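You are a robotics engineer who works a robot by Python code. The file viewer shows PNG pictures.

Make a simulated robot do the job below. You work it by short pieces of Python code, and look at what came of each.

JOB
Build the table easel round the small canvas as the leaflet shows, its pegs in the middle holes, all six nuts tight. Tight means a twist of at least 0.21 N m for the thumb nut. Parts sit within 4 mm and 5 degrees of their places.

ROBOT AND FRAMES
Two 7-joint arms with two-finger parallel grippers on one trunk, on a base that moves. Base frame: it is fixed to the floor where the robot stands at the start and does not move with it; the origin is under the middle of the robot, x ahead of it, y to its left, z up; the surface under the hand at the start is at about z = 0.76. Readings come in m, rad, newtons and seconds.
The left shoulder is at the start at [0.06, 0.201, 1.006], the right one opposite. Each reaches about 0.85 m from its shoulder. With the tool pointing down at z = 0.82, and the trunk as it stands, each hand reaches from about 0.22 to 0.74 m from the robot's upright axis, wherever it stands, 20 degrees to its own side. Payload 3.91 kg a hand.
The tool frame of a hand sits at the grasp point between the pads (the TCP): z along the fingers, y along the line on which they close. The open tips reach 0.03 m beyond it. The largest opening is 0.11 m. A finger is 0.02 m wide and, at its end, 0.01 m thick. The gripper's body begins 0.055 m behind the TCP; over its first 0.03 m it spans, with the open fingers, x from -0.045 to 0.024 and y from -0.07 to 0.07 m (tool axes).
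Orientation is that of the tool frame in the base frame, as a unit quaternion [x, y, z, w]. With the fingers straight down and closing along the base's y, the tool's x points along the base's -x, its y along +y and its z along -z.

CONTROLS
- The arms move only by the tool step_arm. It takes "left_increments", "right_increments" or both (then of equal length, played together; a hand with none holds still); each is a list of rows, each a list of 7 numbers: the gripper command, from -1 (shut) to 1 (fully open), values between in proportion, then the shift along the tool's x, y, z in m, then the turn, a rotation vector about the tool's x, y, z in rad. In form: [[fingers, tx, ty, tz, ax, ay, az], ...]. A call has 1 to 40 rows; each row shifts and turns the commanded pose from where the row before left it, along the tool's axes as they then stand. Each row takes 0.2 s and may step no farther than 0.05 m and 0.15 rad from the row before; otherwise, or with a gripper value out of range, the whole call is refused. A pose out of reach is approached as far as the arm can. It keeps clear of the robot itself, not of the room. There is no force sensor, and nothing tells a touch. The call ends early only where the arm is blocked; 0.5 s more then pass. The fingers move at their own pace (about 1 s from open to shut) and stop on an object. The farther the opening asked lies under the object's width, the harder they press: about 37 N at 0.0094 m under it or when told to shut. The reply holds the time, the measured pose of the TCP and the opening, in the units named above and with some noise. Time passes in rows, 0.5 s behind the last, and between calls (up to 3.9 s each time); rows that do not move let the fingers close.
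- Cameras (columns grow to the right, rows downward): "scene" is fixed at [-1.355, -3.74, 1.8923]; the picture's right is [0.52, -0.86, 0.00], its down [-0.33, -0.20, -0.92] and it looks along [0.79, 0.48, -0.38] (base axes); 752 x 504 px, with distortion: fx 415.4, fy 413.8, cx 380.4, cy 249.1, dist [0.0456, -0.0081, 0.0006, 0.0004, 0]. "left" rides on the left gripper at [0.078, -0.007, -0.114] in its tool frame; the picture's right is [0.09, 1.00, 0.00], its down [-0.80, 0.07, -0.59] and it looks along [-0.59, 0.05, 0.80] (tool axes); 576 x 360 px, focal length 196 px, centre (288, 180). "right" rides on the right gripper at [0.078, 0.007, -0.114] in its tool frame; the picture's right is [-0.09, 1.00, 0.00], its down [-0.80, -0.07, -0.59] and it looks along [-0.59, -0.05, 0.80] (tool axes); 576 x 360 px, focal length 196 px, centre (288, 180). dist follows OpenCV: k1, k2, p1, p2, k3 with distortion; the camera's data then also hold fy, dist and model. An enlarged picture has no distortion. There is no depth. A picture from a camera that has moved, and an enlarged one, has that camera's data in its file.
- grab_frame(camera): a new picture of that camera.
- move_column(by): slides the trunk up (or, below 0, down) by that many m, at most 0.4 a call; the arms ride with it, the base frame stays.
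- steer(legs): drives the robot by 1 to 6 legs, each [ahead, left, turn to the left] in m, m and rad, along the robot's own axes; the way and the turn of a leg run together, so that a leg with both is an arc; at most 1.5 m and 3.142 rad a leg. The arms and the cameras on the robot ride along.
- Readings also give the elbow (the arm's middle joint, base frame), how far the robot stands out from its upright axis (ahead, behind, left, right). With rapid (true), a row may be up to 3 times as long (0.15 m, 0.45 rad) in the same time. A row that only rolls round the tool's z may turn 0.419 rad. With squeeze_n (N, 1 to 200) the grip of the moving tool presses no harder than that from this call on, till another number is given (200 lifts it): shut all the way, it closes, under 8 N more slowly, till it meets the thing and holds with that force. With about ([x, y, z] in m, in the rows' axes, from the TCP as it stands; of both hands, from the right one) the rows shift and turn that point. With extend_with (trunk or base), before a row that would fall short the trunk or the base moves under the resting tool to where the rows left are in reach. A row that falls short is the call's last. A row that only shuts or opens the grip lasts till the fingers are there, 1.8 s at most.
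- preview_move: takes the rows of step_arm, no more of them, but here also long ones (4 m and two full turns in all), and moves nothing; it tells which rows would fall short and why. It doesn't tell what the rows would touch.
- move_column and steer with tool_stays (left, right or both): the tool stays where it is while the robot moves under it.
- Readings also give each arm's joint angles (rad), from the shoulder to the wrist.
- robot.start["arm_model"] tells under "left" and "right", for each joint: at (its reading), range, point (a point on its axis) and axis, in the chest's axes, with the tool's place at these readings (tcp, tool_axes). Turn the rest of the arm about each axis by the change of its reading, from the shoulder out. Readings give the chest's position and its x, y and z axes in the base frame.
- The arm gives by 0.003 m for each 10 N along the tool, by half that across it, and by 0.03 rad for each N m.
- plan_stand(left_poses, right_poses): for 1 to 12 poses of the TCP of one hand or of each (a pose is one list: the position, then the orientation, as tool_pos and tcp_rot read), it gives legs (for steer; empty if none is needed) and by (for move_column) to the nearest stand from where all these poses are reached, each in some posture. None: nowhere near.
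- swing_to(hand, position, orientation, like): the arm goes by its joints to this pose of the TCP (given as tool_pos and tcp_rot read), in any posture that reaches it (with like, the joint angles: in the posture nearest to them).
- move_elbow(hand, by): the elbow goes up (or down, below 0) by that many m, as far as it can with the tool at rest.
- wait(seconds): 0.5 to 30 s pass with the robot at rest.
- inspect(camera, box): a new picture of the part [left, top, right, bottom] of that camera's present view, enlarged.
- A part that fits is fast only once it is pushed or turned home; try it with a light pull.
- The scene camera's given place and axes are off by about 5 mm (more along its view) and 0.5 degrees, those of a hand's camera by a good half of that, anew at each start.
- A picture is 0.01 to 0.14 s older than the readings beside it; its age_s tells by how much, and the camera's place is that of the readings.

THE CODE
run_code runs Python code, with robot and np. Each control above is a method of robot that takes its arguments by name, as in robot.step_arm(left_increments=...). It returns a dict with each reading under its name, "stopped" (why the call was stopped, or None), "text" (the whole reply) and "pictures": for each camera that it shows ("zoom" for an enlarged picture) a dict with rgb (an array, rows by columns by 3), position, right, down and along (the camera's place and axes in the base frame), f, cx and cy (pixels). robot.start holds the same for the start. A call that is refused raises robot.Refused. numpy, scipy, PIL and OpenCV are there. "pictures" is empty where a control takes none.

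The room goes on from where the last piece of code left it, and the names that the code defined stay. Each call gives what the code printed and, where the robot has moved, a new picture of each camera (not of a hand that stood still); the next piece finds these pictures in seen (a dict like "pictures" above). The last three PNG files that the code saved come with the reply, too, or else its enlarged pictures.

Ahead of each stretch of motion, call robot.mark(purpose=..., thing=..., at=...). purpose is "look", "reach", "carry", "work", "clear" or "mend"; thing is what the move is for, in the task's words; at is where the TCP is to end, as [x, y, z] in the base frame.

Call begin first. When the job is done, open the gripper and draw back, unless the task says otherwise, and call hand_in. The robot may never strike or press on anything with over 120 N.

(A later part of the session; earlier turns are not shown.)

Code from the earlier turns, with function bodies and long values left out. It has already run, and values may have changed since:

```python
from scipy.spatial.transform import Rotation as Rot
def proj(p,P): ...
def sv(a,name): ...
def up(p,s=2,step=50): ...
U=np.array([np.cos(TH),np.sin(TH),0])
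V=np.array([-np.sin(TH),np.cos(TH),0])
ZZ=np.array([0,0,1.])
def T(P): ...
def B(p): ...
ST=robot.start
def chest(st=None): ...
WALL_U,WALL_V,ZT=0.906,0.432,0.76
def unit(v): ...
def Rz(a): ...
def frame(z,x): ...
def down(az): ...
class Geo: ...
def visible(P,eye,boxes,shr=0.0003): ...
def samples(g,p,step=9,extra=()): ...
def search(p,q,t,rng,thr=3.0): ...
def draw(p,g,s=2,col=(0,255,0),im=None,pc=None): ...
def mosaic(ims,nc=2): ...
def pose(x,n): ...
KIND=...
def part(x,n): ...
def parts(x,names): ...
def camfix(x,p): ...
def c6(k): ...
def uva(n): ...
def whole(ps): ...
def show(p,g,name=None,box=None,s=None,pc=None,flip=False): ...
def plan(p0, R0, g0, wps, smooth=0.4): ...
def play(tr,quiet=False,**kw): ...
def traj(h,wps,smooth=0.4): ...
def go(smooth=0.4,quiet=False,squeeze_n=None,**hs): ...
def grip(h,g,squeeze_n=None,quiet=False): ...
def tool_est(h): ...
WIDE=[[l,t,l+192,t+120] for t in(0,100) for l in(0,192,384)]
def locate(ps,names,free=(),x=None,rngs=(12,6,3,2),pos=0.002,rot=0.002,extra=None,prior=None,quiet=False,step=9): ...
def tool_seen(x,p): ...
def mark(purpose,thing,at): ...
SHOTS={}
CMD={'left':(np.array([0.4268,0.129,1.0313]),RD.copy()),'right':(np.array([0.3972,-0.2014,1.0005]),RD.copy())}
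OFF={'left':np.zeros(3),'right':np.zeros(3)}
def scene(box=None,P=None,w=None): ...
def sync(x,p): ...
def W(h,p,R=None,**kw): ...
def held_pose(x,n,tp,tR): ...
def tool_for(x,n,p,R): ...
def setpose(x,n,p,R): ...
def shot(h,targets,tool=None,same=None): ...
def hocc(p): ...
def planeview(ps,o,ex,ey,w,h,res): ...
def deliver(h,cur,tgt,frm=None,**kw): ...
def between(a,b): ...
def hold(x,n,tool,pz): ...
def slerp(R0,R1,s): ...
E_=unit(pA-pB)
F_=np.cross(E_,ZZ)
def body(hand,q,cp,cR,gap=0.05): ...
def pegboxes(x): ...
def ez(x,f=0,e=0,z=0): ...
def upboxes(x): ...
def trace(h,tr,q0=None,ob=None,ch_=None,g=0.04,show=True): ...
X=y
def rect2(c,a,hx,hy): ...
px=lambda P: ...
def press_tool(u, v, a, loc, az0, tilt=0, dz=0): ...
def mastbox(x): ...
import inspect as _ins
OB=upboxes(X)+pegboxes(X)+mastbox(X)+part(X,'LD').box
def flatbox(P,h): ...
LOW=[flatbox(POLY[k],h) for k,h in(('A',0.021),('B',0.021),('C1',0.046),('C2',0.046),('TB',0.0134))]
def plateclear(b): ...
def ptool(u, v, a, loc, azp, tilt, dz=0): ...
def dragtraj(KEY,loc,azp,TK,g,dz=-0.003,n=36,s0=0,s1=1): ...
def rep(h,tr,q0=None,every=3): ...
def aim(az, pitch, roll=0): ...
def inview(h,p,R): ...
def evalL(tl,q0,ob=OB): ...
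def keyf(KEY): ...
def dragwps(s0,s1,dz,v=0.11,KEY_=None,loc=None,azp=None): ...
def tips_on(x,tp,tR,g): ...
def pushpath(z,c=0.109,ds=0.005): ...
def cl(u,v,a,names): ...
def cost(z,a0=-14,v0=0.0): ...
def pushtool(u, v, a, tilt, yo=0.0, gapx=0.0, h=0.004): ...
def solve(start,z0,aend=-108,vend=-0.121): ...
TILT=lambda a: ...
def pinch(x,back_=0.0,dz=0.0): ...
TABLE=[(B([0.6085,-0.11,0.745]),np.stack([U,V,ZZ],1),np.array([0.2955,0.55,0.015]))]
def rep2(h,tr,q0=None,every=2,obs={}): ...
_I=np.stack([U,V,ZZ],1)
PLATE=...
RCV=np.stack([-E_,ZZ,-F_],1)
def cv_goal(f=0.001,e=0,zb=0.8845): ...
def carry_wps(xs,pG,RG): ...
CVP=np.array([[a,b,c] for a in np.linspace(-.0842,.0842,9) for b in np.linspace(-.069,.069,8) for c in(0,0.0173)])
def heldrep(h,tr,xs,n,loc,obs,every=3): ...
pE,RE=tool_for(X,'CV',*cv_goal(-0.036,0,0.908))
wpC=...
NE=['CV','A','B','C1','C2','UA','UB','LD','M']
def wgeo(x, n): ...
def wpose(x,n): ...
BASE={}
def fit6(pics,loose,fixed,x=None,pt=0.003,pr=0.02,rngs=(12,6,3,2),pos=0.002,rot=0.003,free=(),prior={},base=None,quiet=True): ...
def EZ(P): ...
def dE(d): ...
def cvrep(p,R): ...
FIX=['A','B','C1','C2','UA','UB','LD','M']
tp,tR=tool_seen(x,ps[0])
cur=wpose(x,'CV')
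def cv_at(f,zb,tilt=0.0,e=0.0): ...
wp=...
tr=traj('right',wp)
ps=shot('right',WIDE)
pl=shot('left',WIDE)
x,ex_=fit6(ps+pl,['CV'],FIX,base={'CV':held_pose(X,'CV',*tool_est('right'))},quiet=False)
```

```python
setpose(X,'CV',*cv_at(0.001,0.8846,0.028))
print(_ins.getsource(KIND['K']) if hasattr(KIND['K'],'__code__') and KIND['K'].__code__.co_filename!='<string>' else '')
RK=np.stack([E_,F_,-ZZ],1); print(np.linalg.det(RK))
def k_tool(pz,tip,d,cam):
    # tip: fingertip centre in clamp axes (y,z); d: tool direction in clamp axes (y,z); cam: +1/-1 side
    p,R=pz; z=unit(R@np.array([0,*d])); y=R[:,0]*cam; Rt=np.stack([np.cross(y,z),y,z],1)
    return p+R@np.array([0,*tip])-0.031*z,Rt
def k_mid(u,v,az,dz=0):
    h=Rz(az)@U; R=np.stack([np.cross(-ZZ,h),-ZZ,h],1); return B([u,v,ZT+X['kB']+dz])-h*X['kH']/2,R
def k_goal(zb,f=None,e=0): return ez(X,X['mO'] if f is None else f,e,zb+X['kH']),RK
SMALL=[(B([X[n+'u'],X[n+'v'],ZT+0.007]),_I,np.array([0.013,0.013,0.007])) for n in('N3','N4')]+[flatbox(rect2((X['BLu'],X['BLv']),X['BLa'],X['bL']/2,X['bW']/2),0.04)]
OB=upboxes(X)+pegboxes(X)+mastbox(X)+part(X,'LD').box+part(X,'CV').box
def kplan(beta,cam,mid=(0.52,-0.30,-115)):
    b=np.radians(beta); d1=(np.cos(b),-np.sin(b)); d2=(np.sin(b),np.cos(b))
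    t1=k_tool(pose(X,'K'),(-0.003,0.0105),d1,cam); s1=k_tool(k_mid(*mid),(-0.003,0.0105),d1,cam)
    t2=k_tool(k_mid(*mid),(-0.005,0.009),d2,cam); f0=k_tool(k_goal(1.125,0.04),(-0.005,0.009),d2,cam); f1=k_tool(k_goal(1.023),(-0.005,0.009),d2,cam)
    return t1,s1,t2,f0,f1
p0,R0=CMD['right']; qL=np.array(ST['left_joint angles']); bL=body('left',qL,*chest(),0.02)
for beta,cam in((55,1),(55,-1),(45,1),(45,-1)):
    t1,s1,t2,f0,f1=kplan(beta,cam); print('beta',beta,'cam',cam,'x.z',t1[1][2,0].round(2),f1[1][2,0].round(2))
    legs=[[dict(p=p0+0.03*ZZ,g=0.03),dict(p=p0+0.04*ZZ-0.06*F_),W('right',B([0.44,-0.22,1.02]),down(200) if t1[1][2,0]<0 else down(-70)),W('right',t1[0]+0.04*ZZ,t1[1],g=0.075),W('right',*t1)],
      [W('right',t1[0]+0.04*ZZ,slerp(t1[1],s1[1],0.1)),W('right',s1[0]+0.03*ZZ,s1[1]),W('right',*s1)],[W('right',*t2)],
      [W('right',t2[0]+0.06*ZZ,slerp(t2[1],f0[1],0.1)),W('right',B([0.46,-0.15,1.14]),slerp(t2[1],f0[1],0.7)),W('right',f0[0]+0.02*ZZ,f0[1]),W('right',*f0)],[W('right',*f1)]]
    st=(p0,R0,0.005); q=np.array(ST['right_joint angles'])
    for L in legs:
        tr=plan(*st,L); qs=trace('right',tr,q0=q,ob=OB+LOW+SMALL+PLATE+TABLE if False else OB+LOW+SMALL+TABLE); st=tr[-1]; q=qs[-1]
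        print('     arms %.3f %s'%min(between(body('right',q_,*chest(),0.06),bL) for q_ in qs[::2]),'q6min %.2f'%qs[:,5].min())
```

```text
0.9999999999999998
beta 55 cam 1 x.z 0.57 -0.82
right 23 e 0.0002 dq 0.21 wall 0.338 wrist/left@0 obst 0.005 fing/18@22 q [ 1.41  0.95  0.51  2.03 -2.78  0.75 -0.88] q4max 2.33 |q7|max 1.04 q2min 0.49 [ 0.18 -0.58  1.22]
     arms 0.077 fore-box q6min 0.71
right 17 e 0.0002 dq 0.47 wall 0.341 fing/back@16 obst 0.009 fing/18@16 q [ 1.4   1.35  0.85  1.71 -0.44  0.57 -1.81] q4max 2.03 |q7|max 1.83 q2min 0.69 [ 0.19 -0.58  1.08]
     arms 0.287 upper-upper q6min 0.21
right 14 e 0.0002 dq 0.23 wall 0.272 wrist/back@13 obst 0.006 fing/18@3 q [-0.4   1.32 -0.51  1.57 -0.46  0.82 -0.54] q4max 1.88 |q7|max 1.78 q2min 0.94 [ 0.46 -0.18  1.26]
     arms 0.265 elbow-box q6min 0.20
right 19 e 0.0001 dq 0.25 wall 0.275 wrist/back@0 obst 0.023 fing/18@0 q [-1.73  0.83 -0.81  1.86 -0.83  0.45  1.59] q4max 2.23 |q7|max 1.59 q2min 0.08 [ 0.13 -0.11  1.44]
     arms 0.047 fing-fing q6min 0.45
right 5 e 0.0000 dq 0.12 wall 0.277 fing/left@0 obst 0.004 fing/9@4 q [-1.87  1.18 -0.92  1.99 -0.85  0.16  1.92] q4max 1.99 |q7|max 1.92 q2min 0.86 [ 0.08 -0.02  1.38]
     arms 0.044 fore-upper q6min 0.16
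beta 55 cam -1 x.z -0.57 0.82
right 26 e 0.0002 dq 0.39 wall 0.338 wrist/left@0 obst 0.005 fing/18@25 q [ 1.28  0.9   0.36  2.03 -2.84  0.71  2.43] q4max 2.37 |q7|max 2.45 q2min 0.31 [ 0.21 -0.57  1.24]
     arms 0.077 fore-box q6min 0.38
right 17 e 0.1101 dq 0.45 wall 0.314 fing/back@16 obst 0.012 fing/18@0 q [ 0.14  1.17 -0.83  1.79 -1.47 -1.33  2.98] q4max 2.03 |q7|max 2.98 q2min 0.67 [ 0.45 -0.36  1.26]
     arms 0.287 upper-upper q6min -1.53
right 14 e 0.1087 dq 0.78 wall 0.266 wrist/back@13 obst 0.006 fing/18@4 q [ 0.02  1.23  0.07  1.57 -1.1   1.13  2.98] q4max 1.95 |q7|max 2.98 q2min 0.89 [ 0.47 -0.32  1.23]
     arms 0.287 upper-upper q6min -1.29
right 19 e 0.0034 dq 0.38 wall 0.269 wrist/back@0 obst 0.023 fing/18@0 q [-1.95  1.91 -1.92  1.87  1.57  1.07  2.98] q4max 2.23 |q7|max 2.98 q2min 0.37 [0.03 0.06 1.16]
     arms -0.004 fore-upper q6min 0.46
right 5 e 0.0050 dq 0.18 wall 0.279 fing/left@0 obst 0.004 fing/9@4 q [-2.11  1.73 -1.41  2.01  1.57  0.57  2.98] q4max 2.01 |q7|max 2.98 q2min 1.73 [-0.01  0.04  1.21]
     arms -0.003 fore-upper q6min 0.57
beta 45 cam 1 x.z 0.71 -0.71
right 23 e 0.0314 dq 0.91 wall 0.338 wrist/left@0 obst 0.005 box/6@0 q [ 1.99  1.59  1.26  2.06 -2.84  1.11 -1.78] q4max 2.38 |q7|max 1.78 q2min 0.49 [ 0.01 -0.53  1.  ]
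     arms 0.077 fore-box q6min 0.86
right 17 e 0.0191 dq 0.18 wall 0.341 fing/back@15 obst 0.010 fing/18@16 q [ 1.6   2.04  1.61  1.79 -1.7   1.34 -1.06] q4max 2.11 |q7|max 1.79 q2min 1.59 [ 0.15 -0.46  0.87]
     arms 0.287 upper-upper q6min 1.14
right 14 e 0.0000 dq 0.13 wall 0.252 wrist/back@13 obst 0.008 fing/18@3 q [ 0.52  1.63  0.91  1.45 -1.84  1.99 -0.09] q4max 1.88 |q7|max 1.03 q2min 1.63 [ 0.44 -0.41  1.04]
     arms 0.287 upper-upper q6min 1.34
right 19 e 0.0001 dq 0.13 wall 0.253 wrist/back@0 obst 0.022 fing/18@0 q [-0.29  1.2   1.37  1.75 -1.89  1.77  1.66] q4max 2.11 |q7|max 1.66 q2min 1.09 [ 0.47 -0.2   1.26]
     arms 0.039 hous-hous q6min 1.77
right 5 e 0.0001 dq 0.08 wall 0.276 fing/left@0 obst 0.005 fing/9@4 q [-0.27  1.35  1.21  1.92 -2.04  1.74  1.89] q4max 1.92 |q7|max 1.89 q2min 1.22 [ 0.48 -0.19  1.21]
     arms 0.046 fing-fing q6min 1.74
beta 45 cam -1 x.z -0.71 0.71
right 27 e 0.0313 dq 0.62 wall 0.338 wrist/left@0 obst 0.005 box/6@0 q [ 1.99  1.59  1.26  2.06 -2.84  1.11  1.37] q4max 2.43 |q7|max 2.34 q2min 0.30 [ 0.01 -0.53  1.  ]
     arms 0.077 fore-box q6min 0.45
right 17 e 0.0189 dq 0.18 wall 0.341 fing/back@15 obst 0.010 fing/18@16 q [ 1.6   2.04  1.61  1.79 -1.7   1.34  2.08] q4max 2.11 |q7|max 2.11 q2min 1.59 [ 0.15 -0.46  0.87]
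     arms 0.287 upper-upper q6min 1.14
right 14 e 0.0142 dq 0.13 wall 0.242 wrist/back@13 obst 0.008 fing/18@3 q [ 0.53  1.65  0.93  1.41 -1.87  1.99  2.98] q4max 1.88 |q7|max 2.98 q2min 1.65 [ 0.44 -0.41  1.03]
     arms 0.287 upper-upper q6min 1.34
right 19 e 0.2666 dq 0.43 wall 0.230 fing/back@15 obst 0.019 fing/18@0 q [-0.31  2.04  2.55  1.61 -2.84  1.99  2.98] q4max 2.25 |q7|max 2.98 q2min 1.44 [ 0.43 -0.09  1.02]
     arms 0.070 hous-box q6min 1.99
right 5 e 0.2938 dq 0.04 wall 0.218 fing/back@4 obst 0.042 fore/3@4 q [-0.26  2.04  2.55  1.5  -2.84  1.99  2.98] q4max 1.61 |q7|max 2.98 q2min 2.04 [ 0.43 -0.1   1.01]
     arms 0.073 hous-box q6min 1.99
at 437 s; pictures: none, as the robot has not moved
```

```python
def kR(pz,back_=0.0):   # right hand: across the width, from the lip's side
    p,R=pz; return p+R@np.array([0,-0.009,0.008+0.031+back_]),frame(-R[:,2],-R[:,1])
def kL(pz,back_=0.0):   # left hand: across the depth, from the flat side
    p,R=pz; return p+R@np.array([0,(X['kF']+X['kB'])/2,0.011-0.031-back_]),R.copy()
def k_hand(P_,az,pt):
    R=aim(az,pt); return B(P_)-R@np.array([0,-0.009,0.01]),R
gR=kR(pose(X,'K')); hR=(gR[0]+0.035*ZZ,gR[1])
wpK=[dict(p=p0+0.004*ZZ,g=0.03,t=0.5,gnow=True),dict(p=p0+0.03*ZZ,v=0.12),dict(p=p0+0.045*ZZ-0.062*F_+0.004*E_),W('right',B([0.425,-0.08,1.06]),down(255)),W('right',B([0.42,-0.48,0.92]),down(155),g=0.075),W('right',*hR)]
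trK=traj('right',wpK); qs=rep2('right',trK,obs=dict(ob=OB,low=LOW+SMALL)); qh=qs[-1]
for HP,az,pt in(((0.47,-0.06,1.21),-82,25),((0.48,-0.04,1.22),-70,25),((0.48,-0.02,1.22),-75,35)):
    kh=k_hand(HP,az,pt); print('---',HP,az,pt)
    a=kR(kh); t1=plan(*gR,0.04,[dict(p=gR[0]+0.05*ZZ),dict(p=B([0.46,-0.36,1.02]),R=slerp(gR[1],a[1],0.55)),dict(p=a[0],R=a[1])]); q1=trace('right',t1,q0=qh,ob=OB+PLATE)
    t2=traj('left',[dict(p=kL(kh,0.04)[0],R=kh[1],g=0.075),dict(p=kL(kh)[0])]); q2=trace('left',t2,ob=OB)
    print('   arms',between({k:v for k,v in body('right',q1[-1],*chest(),0.053).items() if k!='fing'},body('left',q2[-1],*chest(),0.07)))
    f0=kL(k_goal(1.125,0.04)); f1=kL(k_goal(1.023))
    t3=plan(*t2[-1],[dict(p=f0[0]+0.03*ZZ-0.02*E_,R=slerp(kh[1],f0[1],0.9),g=0.047),dict(p=f0[0],R=f0[1]),dict(p=f1[0])]); q3=trace('left',t3,q0=q2[-1],ob=upboxes(X))
    print('   right view',inview('right',*kR(kh,0.05)))
```

```text
0 [0.488 0.048 1.036] e0.000 dq0.01 [-0.24  1.04  0.84  1.55 -0.94  1.33 -0.36] pl 0.192 fing/0 ob 0.004 box/6 low 0.208 fing/3
2 [0.488 0.048 1.04 ] e0.000 dq0.01 [-0.24  1.03  0.84  1.54 -0.93  1.34 -0.36] pl 0.193 fing/0 ob 0.004 box/6 low 0.212 fing/3
4 [0.47  0.046 1.067] e0.000 dq0.04 [-0.25  0.97  0.88  1.57 -0.89  1.37 -0.34] pl 0.185 fing/0 ob 0.014 fing/9 low 0.238 fing/2
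6 [0.427 0.012 1.075] e0.000 dq0.11 [-0.19  0.83  0.92  1.78 -0.83  1.31 -0.17] pl 0.152 fing/0 ob 0.019 fing/2 low 0.240 fing/2
8 [ 0.427 -0.063  1.063] e0.000 dq0.10 [ 0.01  0.66  0.9   1.98 -0.8   1.19 -0.03] pl 0.144 fing/0 ob 0.044 box/3 low 0.227 fing/2
10 [ 0.426 -0.128  1.044] e0.000 dq0.08 [ 0.19  0.53  0.86  2.12 -0.79  1.07  0.07] pl 0.132 fing/0 ob 0.093 box/2 low 0.220 fing/2
12 [ 0.425 -0.189  1.022] e0.000 dq0.08 [ 0.35  0.43  0.79  2.21 -0.8   0.95  0.15] pl 0.127 fing/0 ob 0.141 box/2 low 0.222 fing/4
14 [ 0.425 -0.25   1.001] e0.000 dq0.08 [ 0.51  0.36  0.69  2.26 -0.81  0.84  0.21] pl 0.133 fing/1 ob 0.193 hous/2 low 0.197 fing/4
16 [ 0.424 -0.311  0.98 ] e0.000 dq0.07 [ 0.65  0.33  0.58  2.25 -0.83  0.75  0.25] pl 0.147 fing/1 ob 0.248 hous/2 low 0.176 fing/4
18 [ 0.423 -0.372  0.958] e0.000 dq0.06 [ 0.78  0.35  0.47  2.2  -0.84  0.68  0.3 ] pl 0.144 cam/2 ob 0.306 fing/5 low 0.155 fing/4
20 [ 0.422 -0.433  0.937] e0.000 dq0.05 [ 0.89  0.4   0.38  2.1  -0.81  0.63  0.34] pl 0.154 cam/2 ob 0.354 upper/2 low 0.133 fing/4
22 [ 0.422 -0.494  0.908] e0.000 dq0.07 [ 0.97  0.49  0.31  1.96 -0.77  0.6   0.4 ] pl 0.175 cam/2 ob 0.354 upper/2 low 0.107 fing/5
24 [ 0.421 -0.555  0.86 ] e0.000 dq0.10 [ 1.03  0.65  0.24  1.78 -0.73  0.57  0.48] pl 0.207 cam/2 ob 0.354 upper/2 low 0.058 fing/5
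26 [ 0.421 -0.586  0.834] e0.000 dq0.03 [ 1.07  0.74  0.21  1.66 -0.69  0.57  0.51] pl 0.230 cam/2 ob 0.354 upper/2 low 0.051 fing/5
--- (0.47, -0.06, 1.21) -82 25
right 23 e 0.0000 dq 0.16 wall 0.256 wrist/back@13 obst 0.094 fing/3@22 q [0.35 0.7  0.34 2.02 1.32 1.55 2.1 ] q4max 2.02 |q7|max 2.10 q2min 0.69 [ 0.36 -0.43  1.34]
left 25 e 0.0001 dq 0.13 wall 0.072 elbow/left@2 obst 0.057 fing/6@9 q [0.09 0.1  0.31 2.06 0.95 0.88 1.31] q4max 2.06 |q7|max 1.31 q2min 0.05 [0.18 0.25 1.46]
   arms (0.0865804132330636, 'box-fing')
left 28 e 0.0001 dq 0.11 wall 0.080 elbow/left@27 obst 0.055 box/3@27 q [ 0.18  0.36  0.53  2.   -0.6   1.05 -0.7 ] q4max 2.05 |q7|max 1.28 q2min 0.11 [0.26 0.26 1.44]
   right view {'sL': (410, 63), 'sR': (416, 86), 'mt': (408, 57), 'mt2': (386, 37), 'lip': (652, 82), 'peg': (621, 53)}
--- (0.48, -0.04, 1.22) -70 25
right 23 e 0.0018 dq 0.29 wall 0.239 wrist/back@14 obst 0.089 fing/3@22 q [0.42 0.85 0.58 1.82 1.13 1.49 2.35] q4max 1.82 |q7|max 2.35 q2min 0.68 [ 0.39 -0.44  1.29]
left 26 e 0.0025 dq 0.39 wall -0.084 elbow/left@21 obst 0.063 fing/6@10 q [-2.23 -1.18 -1.09  2.15 -1.22  0.94 -2.98] q4max 2.24 |q7|max 2.98 q2min -1.23 [0.33 0.44 1.19]
   arms (0.08645201596934475, 'box-fing')
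left 27 e 0.1006 dq 0.27 wall -0.063 upper/left@3 obst 0.047 hous/1@26 q [-2.23 -0.7  -1.69  2.02 -1.05  1.32 -0.27] q4max 2.25 |q7|max 2.95 q2min -1.17 [0.28 0.39 1.34]
   right view {'sL': (425, 35), 'sR': (429, 96), 'mt': (422, 42), 'mt2': (397, 19), 'lip': (716, 64), 'peg': (692, 7)}
--- (0.48, -0.02, 1.22) -75 35
right 24 e 0.0221 dq 0.41 wall 0.242 wrist/back@15 obst 0.067 hous/3@23 q [0.59 1.12 0.89 1.89 1.1  1.24 2.25] q4max 1.89 |q7|max 2.30 q2min 0.69 [ 0.4  -0.47  1.19]
left 26 e 0.0002 dq 0.13 wall 0.072 elbow/left@2 obst 0.065 fing/1@0 q [ 0.12 -0.01  0.34  2.    0.68  0.89  1.64] q4max 2.00 |q7|max 1.64 q2min -0.06 [0.15 0.25 1.46]
   arms (0.08662641087367712, 'box-fing')
left 28 e 0.1962 dq 0.38 wall 0.090 elbow/left@0 obst 0.027 fing/1@24 q [ 2.23 -1.45  0.85  2.19  1.11  1.99  2.98] q4max 2.19 |q7|max 2.98 q2min -1.45 [ 0.37 -0.08  1.25]
   right view {'sL': (453, 58), 'sR': (433, 122), 'mt': (441, 63), 'mt2': (414, 38), 'lip': (882, 118), 'peg': (840, 41)}
at 437 s; pictures: none, as the robot has not moved
```

```python
def k_hand(P_,az,pt):
    R=aim(az,pt,180); return B(P_)-R@np.array([0,-0.009,0.01]),R
for HP,az,pt in(((0.50,-0.04,1.21),-82,25),((0.52,-0.02,1.21),-82,35),((0.51,-0.02,1.20),-90,35),((0.53,0.0,1.19),-90,45)):
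    kh=k_hand(HP,az,pt); print('---',HP,az,pt)
    a=kR(kh); t1=plan(*gR,0.04,[dict(p=gR[0]+0.05*ZZ),dict(p=B([0.47,-0.36,1.02]),R=slerp(gR[1],a[1],0.55)),dict(p=a[0],R=a[1])]); q1=trace('right',t1,q0=qh,ob=OB+PLATE)
    t2=traj('left',[dict(p=kL(kh,0.04)[0],R=kh[1],g=0.075),dict(p=kL(kh)[0])]); q2=trace('left',t2,ob=OB)
    print('   arms',between({k:v for k,v in body('right',q1[-1],*chest(),0.053).items() if k!='fing'},body('left',q2[-1],*chest(),0.07)))
    f0=kL(k_goal(1.125,0.04)); f1=kL(k_goal(1.023))
    t3=plan(*t2[-1],[dict(p=f0[0]+0.02*ZZ-0.02*E_,R=slerp(kh[1],f0[1],0.9),g=0.047),dict(p=f0[0],R=f0[1]),dict(p=f1[0])]); q3=trace('left',t3,q0=q2[-1],ob=upboxes(X))
    print('   right view',inview('right',*kR(kh,0.05)))
```

```text
--- (0.5, -0.04, 1.21) -82 25
right 21 e 0.0000 dq 0.13 wall 0.325 wrist/back@20 obst 0.083 fing/3@20 q [ 0.89  1.39  1.35  1.91  0.51  0.79 -0.44] q4max 1.97 |q7|max 0.53 q2min 0.65 [ 0.36 -0.51  1.08]
left 11 e 0.0000 dq 0.15 wall 0.070 elbow/left@10 obst 0.064 fing/1@0 q [ 0.39  0.18  0.59  1.97  0.85  0.9  -1.79] q4max 1.97 |q7|max 1.79 q2min 0.07 [0.21 0.27 1.45]
   arms (0.08657996735398667, 'box-fing')
left 14 e 0.0000 dq 0.17 wall 0.071 elbow/left@0 obst 0.055 box/3@13 q [ 0.06  0.34  0.39  2.   -0.55  1.02 -0.75] q4max 2.00 |q7|max 1.75 q2min 0.14 [0.26 0.25 1.44]
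   right view {'sL': (173, 94), 'sR': (172, 135), 'mt': (184, 119), 'mt2': (210, 130), 'lip': (-44, 137), 'peg': (-1, 121)}
--- (0.52, -0.02, 1.21) -82 35
right 22 e 0.0000 dq 0.13 wall 0.305 wrist/back@21 obst 0.071 fing/3@20 q [ 0.8   1.59  1.36  1.82  0.52  0.8  -0.53] q4max 1.95 |q7|max 0.53 q2min 0.66 [ 0.38 -0.47  1.02]
left 10 e 0.0002 dq 0.13 wall 0.071 elbow/left@9 obst 0.065 fing/1@0 q [ 0.36  0.2   0.6   1.83  0.55  0.95 -1.52] q4max 1.83 |q7|max 1.53 q2min 0.11 [0.21 0.27 1.45]
   arms (0.08659226579417813, 'box-fing')
left 12 e 0.0000 dq 0.15 wall 0.072 elbow/left@0 obst 0.055 box/3@11 q [ 0.07  0.34  0.4   2.   -0.55  1.02 -0.74] q4max 2.00 |q7|max 1.48 q2min 0.18 [0.26 0.25 1.44]
   right view {'sL': (138, 88), 'sR': (154, 125), 'mt': (159, 113), 'mt2': (191, 125), 'lip': (-210, 149), 'peg': (-123, 130)}
--- (0.51, -0.02, 1.2) -90 35
right 22 e 0.0000 dq 0.13 wall 0.341 wrist/back@21 obst 0.061 fing/3@20 q [ 0.89  1.69  1.39  1.95  0.49  0.62 -0.63] q4max 2.06 |q7|max 0.63 q2min 0.65 [ 0.36 -0.47  0.98]
left 10 e 0.0002 dq 0.13 wall 0.064 elbow/left@8 obst 0.065 fing/1@0 q [ 0.38  0.27  0.61  1.79  0.51  1.05 -1.6 ] q4max 1.79 |q7|max 1.60 q2min 0.15 [0.23 0.27 1.44]
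   arms (0.08660011465652205, 'box-fing')
left 12 e 0.0000 dq 0.14 wall 0.066 elbow/left@0 obst 0.055 box/3@11 q [ 0.06  0.34  0.39  2.   -0.55  1.02 -0.75] q4max 2.00 |q7|max 1.57 q2min 0.22 [0.26 0.25 1.44]
   right view {'sL': (138, 71), 'sR': (171, 130), 'mt': (165, 105), 'mt2': (196, 117), 'lip': (-213, 137), 'peg': (-146, 105)}
--- (0.53, 0.0, 1.19) -90 45
right 23 e 0.0000 dq 0.13 wall 0.319 wrist/back@22 obst 0.026 hous/2@22 q [ 0.8   1.9   1.4   1.81  0.47  0.72 -0.73] q4max 2.02 |q7|max 0.73 q2min 0.66 [ 0.37 -0.42  0.93]
left 9 e 0.0002 dq 0.11 wall 0.066 elbow/left@7 obst 0.065 fing/1@0 q [ 0.32  0.31  0.61  1.68  0.27  1.11 -1.42] q4max 1.68 |q7|max 1.43 q2min 0.17 [0.25 0.27 1.44]
   arms (0.08660477161561554, 'box-fing')
left 11 e 0.0000 dq 0.12 wall 0.068 elbow/left@0 obst 0.055 box/3@10 q [ 0.07  0.34  0.4   2.   -0.55  1.02 -0.74] q4max 2.00 |q7|max 1.40 q2min 0.25 [0.26 0.25 1.44]
   right view {'sL': (108, 57), 'sR': (182, 111), 'mt': (153, 93), 'mt2': (189, 108), 'lip': (-598, 149), 'peg': (-399, 104)}
at 437 s; pictures: none, as the robot has not moved
```

```python
mark('clear','canvas',p0+0.045*ZZ-0.062*F_)
r=grip('right',0.03)
mark('reach','clamp',gR[0])
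wpK=[dict(p=p0+0.03*ZZ-0.002*E_,v=0.12),dict(p=p0+0.045*ZZ-0.064*F_+0.004*E_),W('right',B([0.422,-0.08,1.06]),down(255)),W('right',B([0.42,-0.48,0.92]),down(155),g=0.075),W('right',*hR)]
trK=traj('right',wpK); trace('right',trK,ob=OB+LOW+SMALL)
r=play({'right':trK})
ps=shot('right',WIDE); pl=shot('left',WIDE)
x,ex_=fit6(pl,['CV','UA','UB','M','LD'],['A','B','C1','C2'],quiet=True,pos=0.001,pt=0.0015)
cvrep(*wpose(x,'CV'))
for n in('UA','UB','M','LD'): print(n,(dE(np.array([x[k] for k in c6(n+'w')[:3]]))*1000).round(1),(dE(np.array([x[k] for k in c6(n+'w')[3:]]))*1000).round(1))
show(whole(pl),parts(x,['A','B','C1','C2'])+ex_(x,None),'b.png',pc=camfix(x,whole(pl)),box=[500,50,1000,650])
show(whole(ps),parts(X,['K','N3','N4','TB']),'a.png',box=[300,0,1400,660])
```

```text
right t=438.0 T [0.4873 0.0515 1.0349] err mm [-0.7  3.4 -0.4] rot mrad [-0.7  4.6  3.1] gap 0.03 q [-0.23  1.05  0.86  1.55 -0.95  1.34 -0.35]
right 25 e 0.0002 dq 0.11 wall 0.339 wrist/left@0 obst 0.005 box/6@0 q [ 1.09  0.74  0.24  1.66 -0.72  0.58  0.53] q4max 2.27 |q7|max 0.53 q2min 0.33 [ 0.24 -0.54  1.29]
right t=444.1 T [ 0.424  -0.5843  0.8355] err mm [2.9 1.7 1.7] rot mrad [1.3 6.8 6.5] gap 0.0749 q [ 1.06  0.74  0.21  1.67 -0.7   0.57  0.52]
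canvas centre F,E,z [  4.5  -1.1 954.3] rot mrad (F,E,z) [-2.9 16.8  1. ]
UA [-0.7 -0.6  4.8] [ 0.5  0.3 -0.4]
UB [ 0.7 -0.3  3.6] [ 0.2 -0.  -0. ]
M [-1.4  9.6  0.7] [-1.6 -0.1  0.2]
LD [-1.9  4.3 -0.9] [-0.   0.5 -0.1]
at 444 s; pictures: scene, right, b.png, a.png
```

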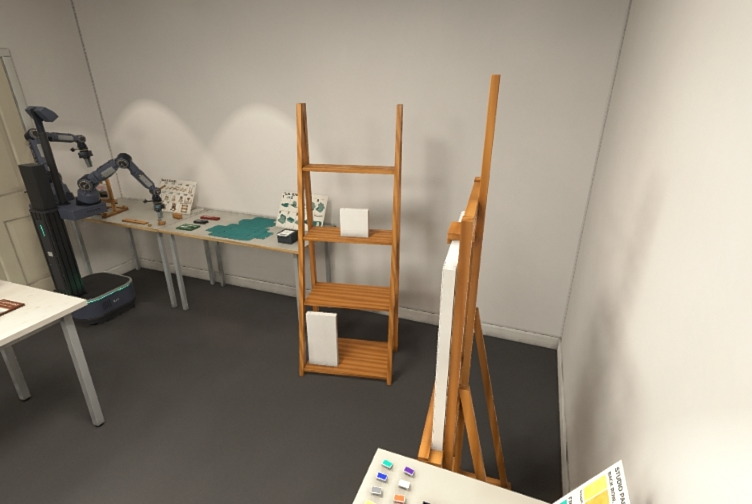

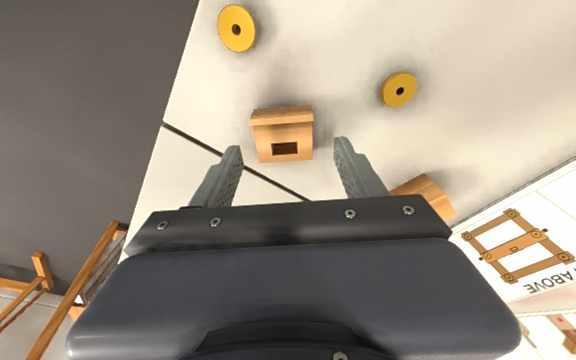

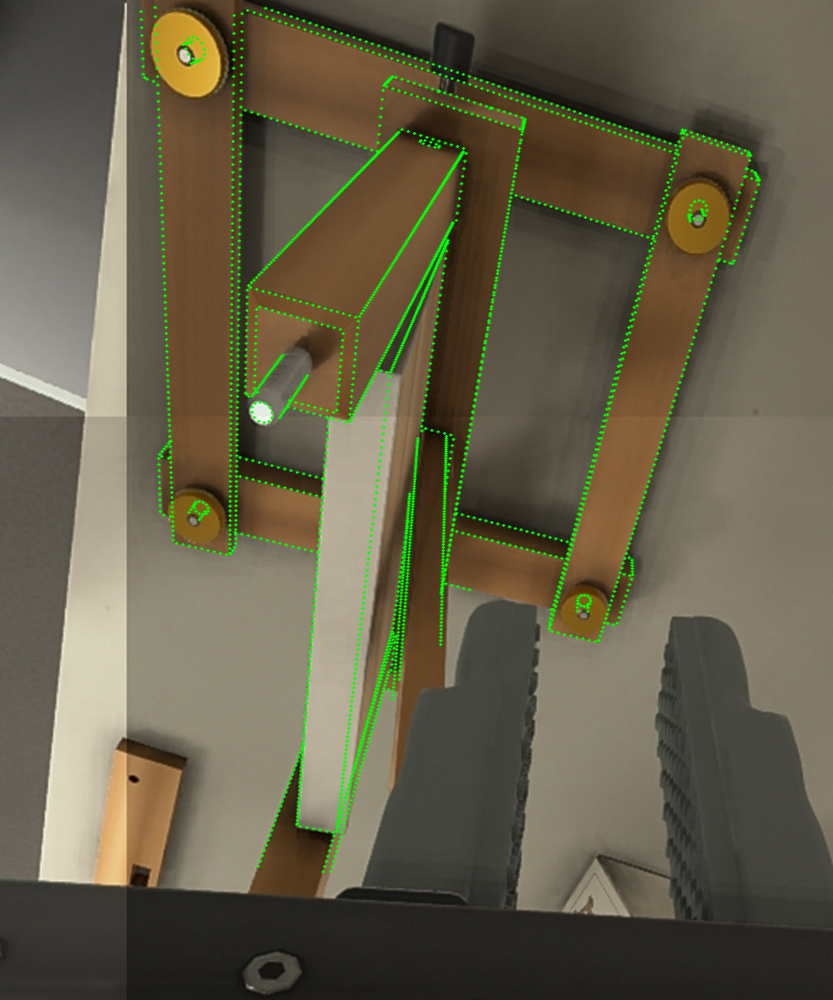

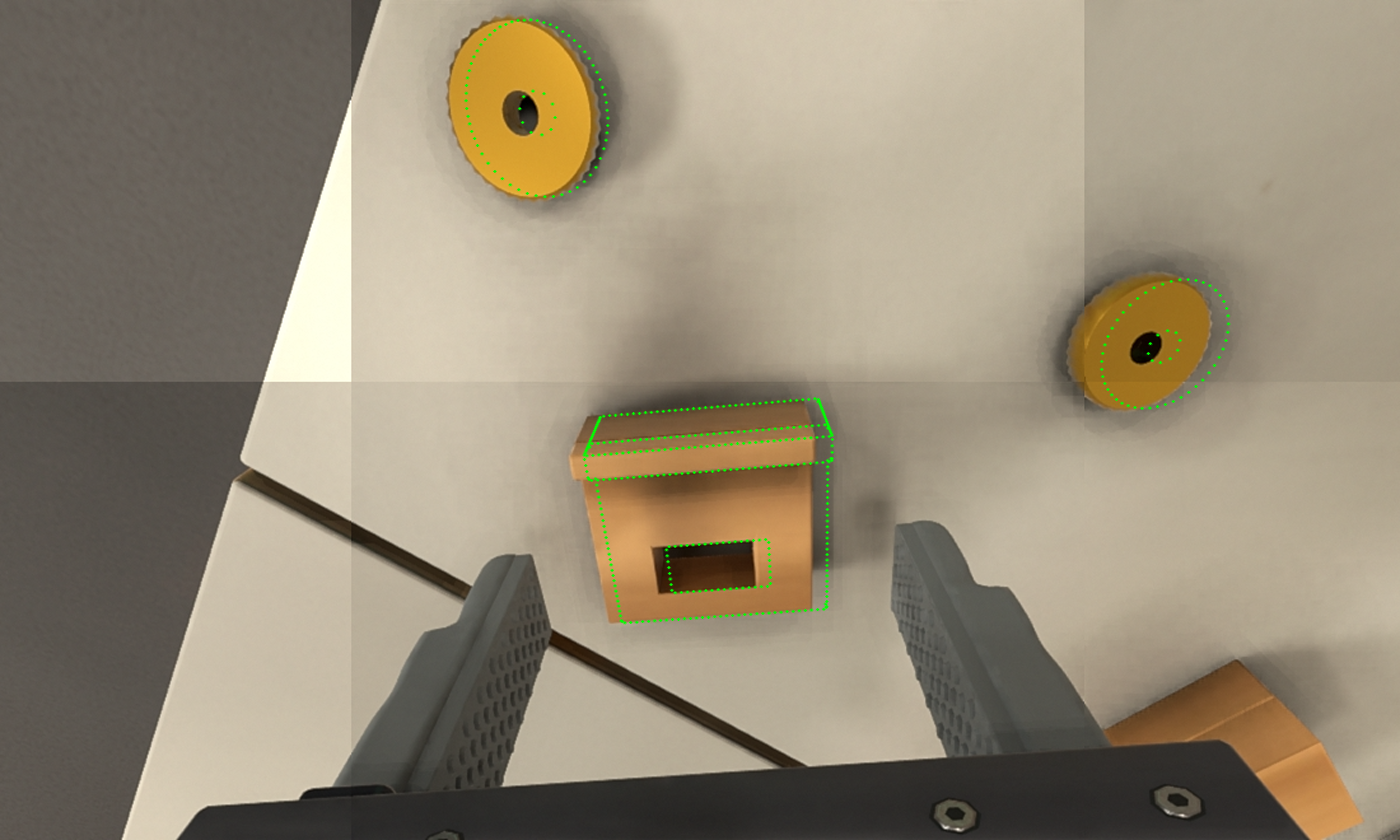

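```python
pz=shot('left',[[200,60,296,120],[190,110,286,170],[170,160,266,220]],same=pl[0])
best=None
for tl_ in(0.03,0.05,0.07,0.09,0.11):
    for f in(-0.001,0.001,0.003):
        xx,ee=fit6(pl[1:2]+pl[4:5]+pz,['CV'],FIX,base={'CV':cv_at(f,0.8846,tl_)},pos=0.001,pt=0.0007,pr=0.01,rngs=(6,3,2),x=x)
        pc=camfix(xx,pz[1]); s=0;n=0
        for p in pz:
            pc=camfix(xx,p); g=ee(xx,None)+parts(xx,FIX).occ(); I,F,P_,q,t=samples(g,pc,5,hocc(pc)); tg,nn,ok=search(p,q,t,2); s+=(ok&(np.linalg.norm(tg-q,axis=1)<1)).sum(); n+=len(q)
        print(tl_,f,s,n,end=' '); cvrep(*wpose(xx,'CV'))
        if best is None or s/n>best[0]: best=(s/n,xx,wpose(xx,'CV'))
xx=best[1]; g=KIND['CV'](X).at(*best[2])
sv(mosaic([up(p,1.2) for p in pz]+[draw(p,g+parts(xx,['UA','M']),1.2,pc=camfix(xx,p)) for p in pz],3),'a.png')
p=scene(P=ez(X,0,0,0.96),w=56); sv(p['rgb'],'b.png')
```

```text
0.03 -0.001 123 536 canvas centre F,E,z [  1.2  -0.1 953.9] rot mrad (F,E,z) [-4.2 30.9  1.1]
0.03 0.001 279 612 canvas centre F,E,z [  3.5  -0.1 953.8] rot mrad (F,E,z) [-1.  28.   0.6]
0.03 0.003 420 623 canvas centre F,E,z [  5.8  -0.1 953.9] rot mrad (F,E,z) [-4.  37.2  2.3]
0.05 -0.001 272 569 canvas centre F,E,z [  2.3  -0.1 953.9] rot mrad (F,E,z) [-0.2 46.6  0.5]
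0.05 0.001 322 615 canvas centre F,E,z [  5.   -0.5 953.8] rot mrad (F,E,z) [ 7.1 47.9  0.7]
0.05 0.003 416 618 canvas centre F,E,z [  5.8  -0.1 953.8] rot mrad (F,E,z) [-4.6 37.4  2.5]
0.07 -0.001 277 561 canvas centre F,E,z [  3.7  -0.4 953.8] rot mrad (F,E,z) [ 8.1 67.1  0.5]
0.07 0.001 264 572 canvas centre F,E,z [  6.4  -0.5 953.7] rot mrad (F,E,z) [ 8.9 67.5  2.8]
0.07 0.003 250 596 canvas centre F,E,z [  7.6  -0.4 953.8] rot mrad (F,E,z) [ 7.2 63.8 -1.8]
0.09 -0.001 211 535 canvas centre F,E,z [  5.1  -0.5 953.7] rot mrad (F,E,z) [ 9.5 88.4 -1.3]
0.09 0.001 226 537 canvas centre F,E,z [  7.5  -0.4 953.6] rot mrad (F,E,z) [ 9.5 88.2 -2.8]
0.09 0.003 291 546 canvas centre F,E,z [  9.1  -0.5 953.7] rot mrad (F,E,z) [ 8.1 85.5  1.1]
0.11 -0.001 123 387 canvas centre F,E,z [  6.9  -0.5 953.6] rot mrad (F,E,z) [  8.8 115.2  -0.3]
0.11 0.001 255 509 canvas centre F,E,z [  9.   -0.5 953.4] rot mrad (F,E,z) [ 8.7 85.9  0.4]
0.11 0.003 104 394 canvas centre F,E,z [ 10.5  -0.4 953.6] rot mrad (F,E,z) [  7.  114.    5.4]
at 444 s; pictures: b.png
```

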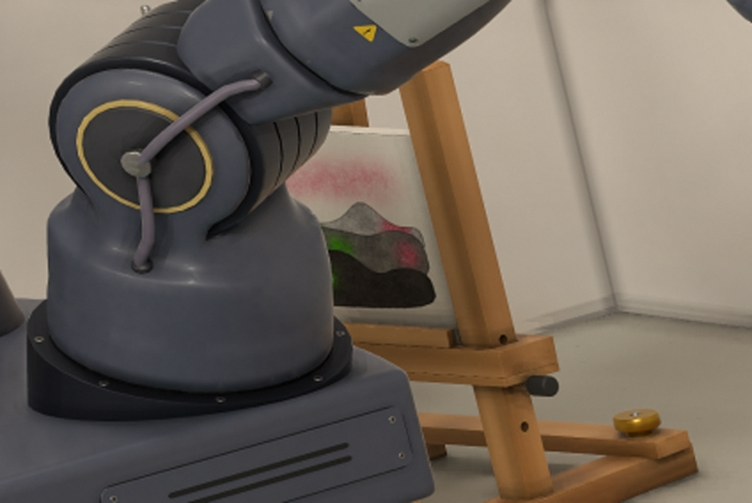

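View /workdir/runs/start0/a.png

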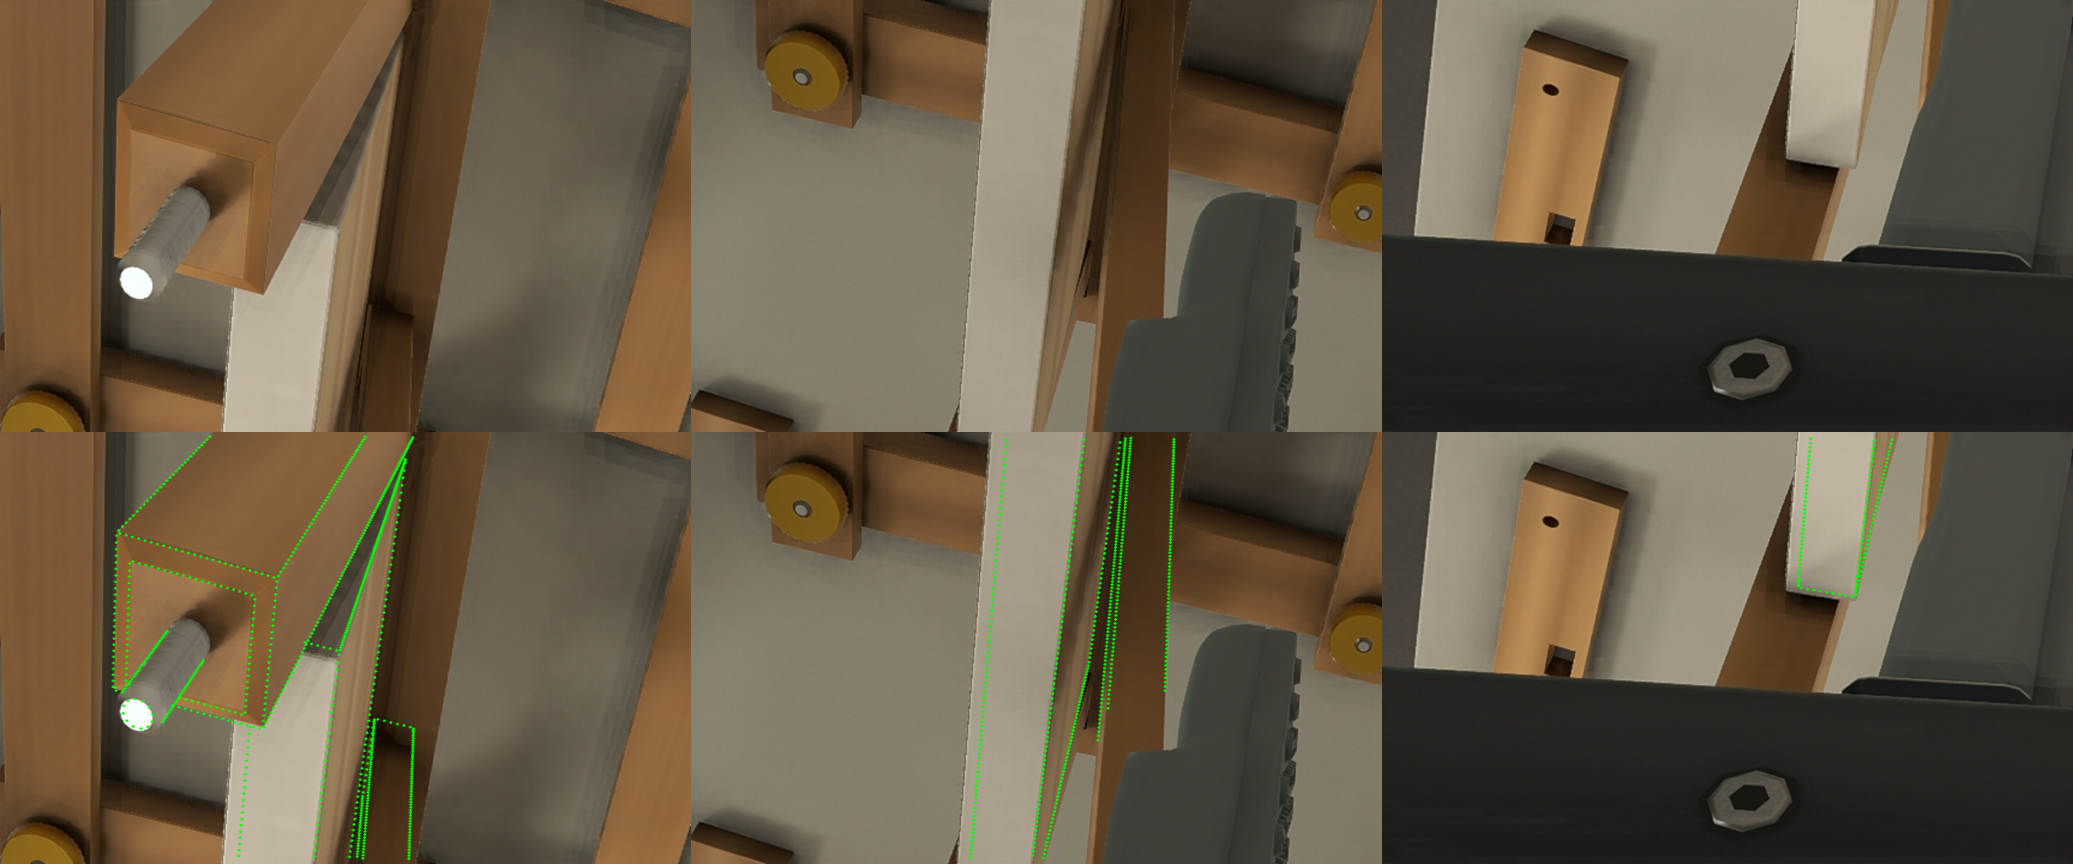

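```python
XCV=best[2]; setpose(X,'CV',*XCV)
x=dict(X); OFF['right']=OFF['right']
x=locate(ps,['K','N3','N4'],uva('K')+['N3u','N3v','N4u','N4v'],prior={k:0.001 for k in['Ku','Kv','N3u','N3v','N4u','N4v']},rngs=(24,16,8,4,2),pos=0.004,rot=0.003)
tp,tR=tool_seen(x,ps[0]); print('seen-cmd',T(tp-CMD['right'][0])*1000,T(Rot.from_matrix(tR@CMD['right'][1].T).as_rotvec())*1000)
show(whole(ps),parts(x,['K','N3','N4']),'c.png',pc=camfix(x,whole(ps)),box=[500,0,1400,600])
# stored pictures that see the leaflet's step 10
o0=B([0.695,-0.185,0.762]); ey=np.cos(np.radians(28.7))*ZZ+np.sin(np.radians(28.7))*U
Pc=o0-V*0.37+ey*0.135; c=[]
for k,pp in SHOTS.items():
    for p in pp:
        (a,b),d=proj(p,Pc)
        if d>0 and 40<a<536 and 40<b<320 and visible(Pc[None],p['position'],hocc(p))[0]: c.append((p['f']/d*abs(unit(Pc-p['position'])@np.cross(V,ey))**0.5,k,p))
c.sort(key=lambda t:-t[0]); print([(round(a),k) for a,k,_ in c[:6]])
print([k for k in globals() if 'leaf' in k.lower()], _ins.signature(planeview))
sv(mosaic([p['rgb'] for _,_,p in c[:4]],2),'b1.png')
```

```text
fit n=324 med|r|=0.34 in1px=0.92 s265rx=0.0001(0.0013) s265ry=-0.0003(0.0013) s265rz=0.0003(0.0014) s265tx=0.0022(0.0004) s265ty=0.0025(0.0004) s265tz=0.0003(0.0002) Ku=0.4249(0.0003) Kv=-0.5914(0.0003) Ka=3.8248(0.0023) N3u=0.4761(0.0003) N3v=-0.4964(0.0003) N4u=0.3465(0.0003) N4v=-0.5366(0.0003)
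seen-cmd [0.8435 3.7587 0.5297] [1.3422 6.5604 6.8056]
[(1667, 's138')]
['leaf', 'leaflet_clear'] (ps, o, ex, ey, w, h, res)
at 444 s; pictures: c.png, b1.png
```

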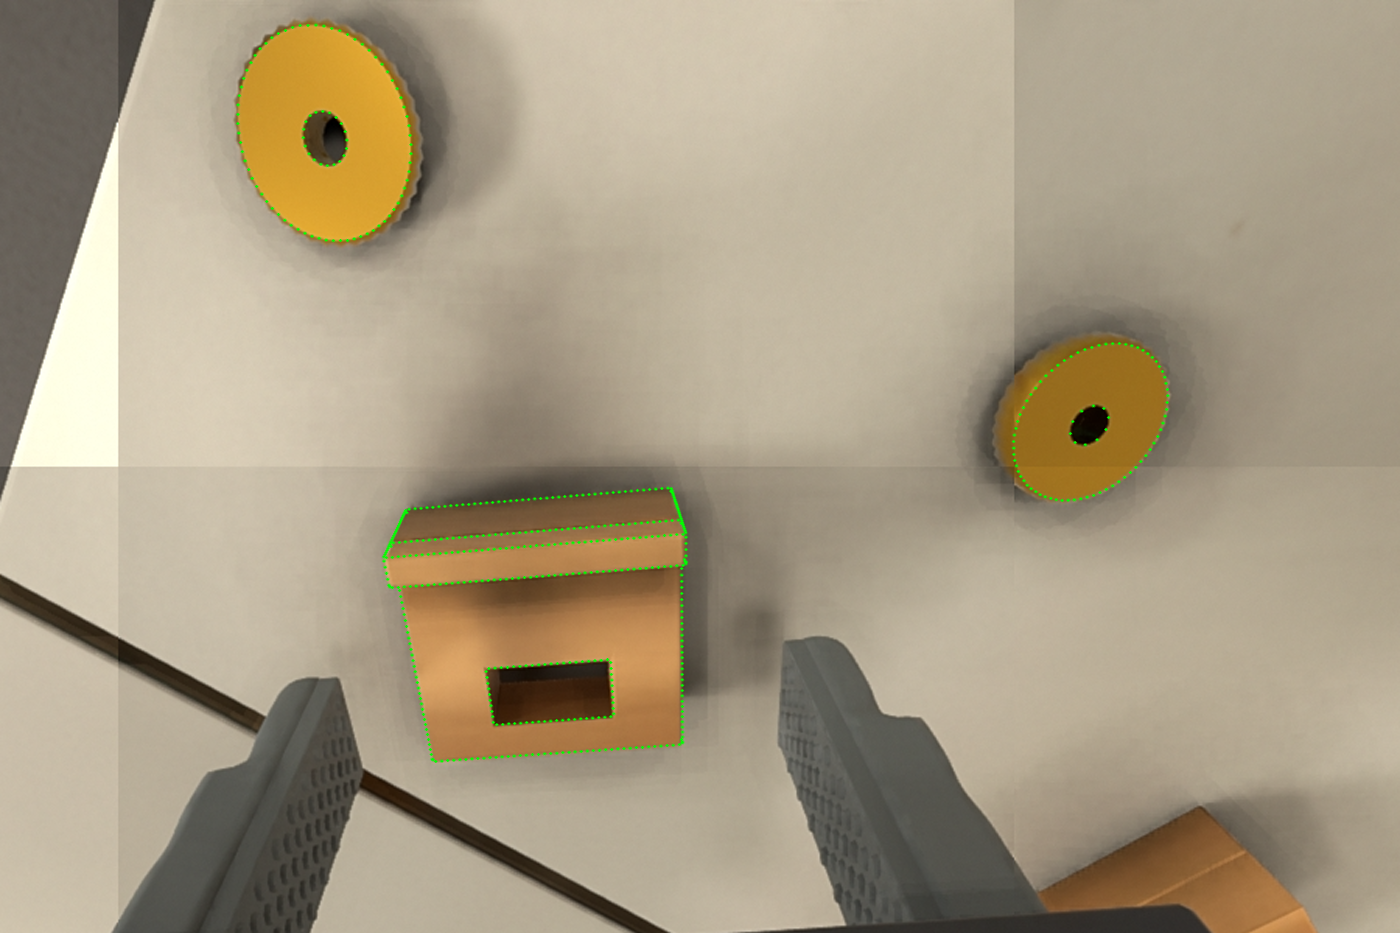

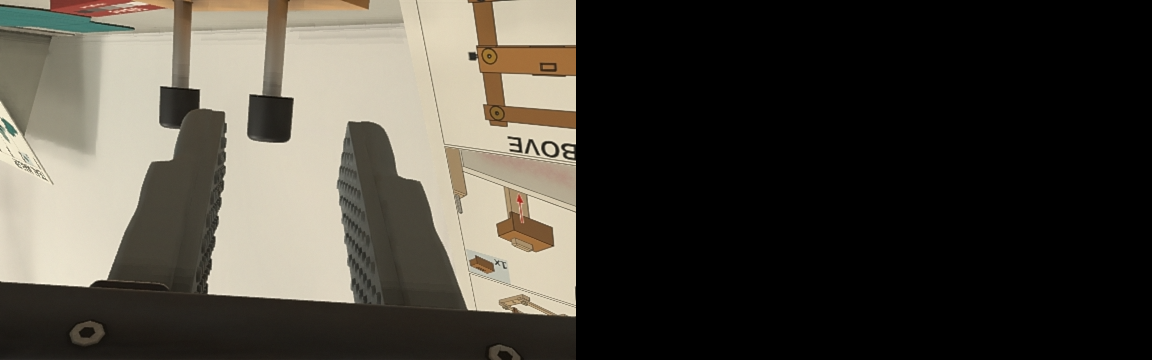

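```python
X['vT']=0.0175; setpose(X,'CV',*cv_at(0.0017,0.8846,0.036))
sync(x,ps[0]); X.update({k:x[k] for k in uva('K')+['N3u','N3v','N4u','N4v']})
gR=kR(pose(X,'K')); mark('reach','clamp',gR[0])
r=go(right=[W('right',gR[0]+0.02*ZZ,gR[1],v=0.1),W('right',*gR,v=0.08,g=0.066)],quiet=True)
r=grip('right',0.044)
ps=shot('right',WIDE)
x=locate(ps,['K','N3','N4'],uva('K'),rngs=(12,8,4,2),pos=0.002,rot=0.003)
tp,tR=tool_seen(x,ps[0]); print('seen-cmd',T(tp-CMD['right'][0])*1000)
hold(X,'K',(tp,tR),pose(x,'K')); print(held_pose(X,'K',np.zeros(3),np.eye(3)))
show(whole(ps),parts(x,['K','N3','N4']),'a.png',pc=camfix(x,whole(ps)),box=[500,100,1300,660])
```

```text
right t=446.1 T [ 0.4199 -0.5865  0.8002] err mm [1.5 1.7 1.7] rot mrad [-4.5  0.7  6. ] gap 0.0529 q [ 1.06  0.82  0.17  1.64 -0.72  0.5   0.54]
fit n=285 med|r|=0.28 in1px=0.96 s268rx=0.0004(0.0011) s268ry=0.0001(0.0012) s268rz=-0.0008(0.0005) s268tx=-0.0005(0.0002) s268ty=-0.0000(0.0002) s268tz=0.0010(0.0001) Ku=0.4246(0.0001) Kv=-0.5916(0.0001) Ka=3.8233(0.0018)
seen-cmd [0.2646 3.8589 1.4512]
(array([-0.0091,  0.    ,  0.04  ]), array([[-0.    , -1.    , -0.0078],
       [-1.    ,  0.    ,  0.0011],
       [-0.0011,  0.0078, -1.    ]]))
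at 446 s; pictures: scene, right, a.png
```

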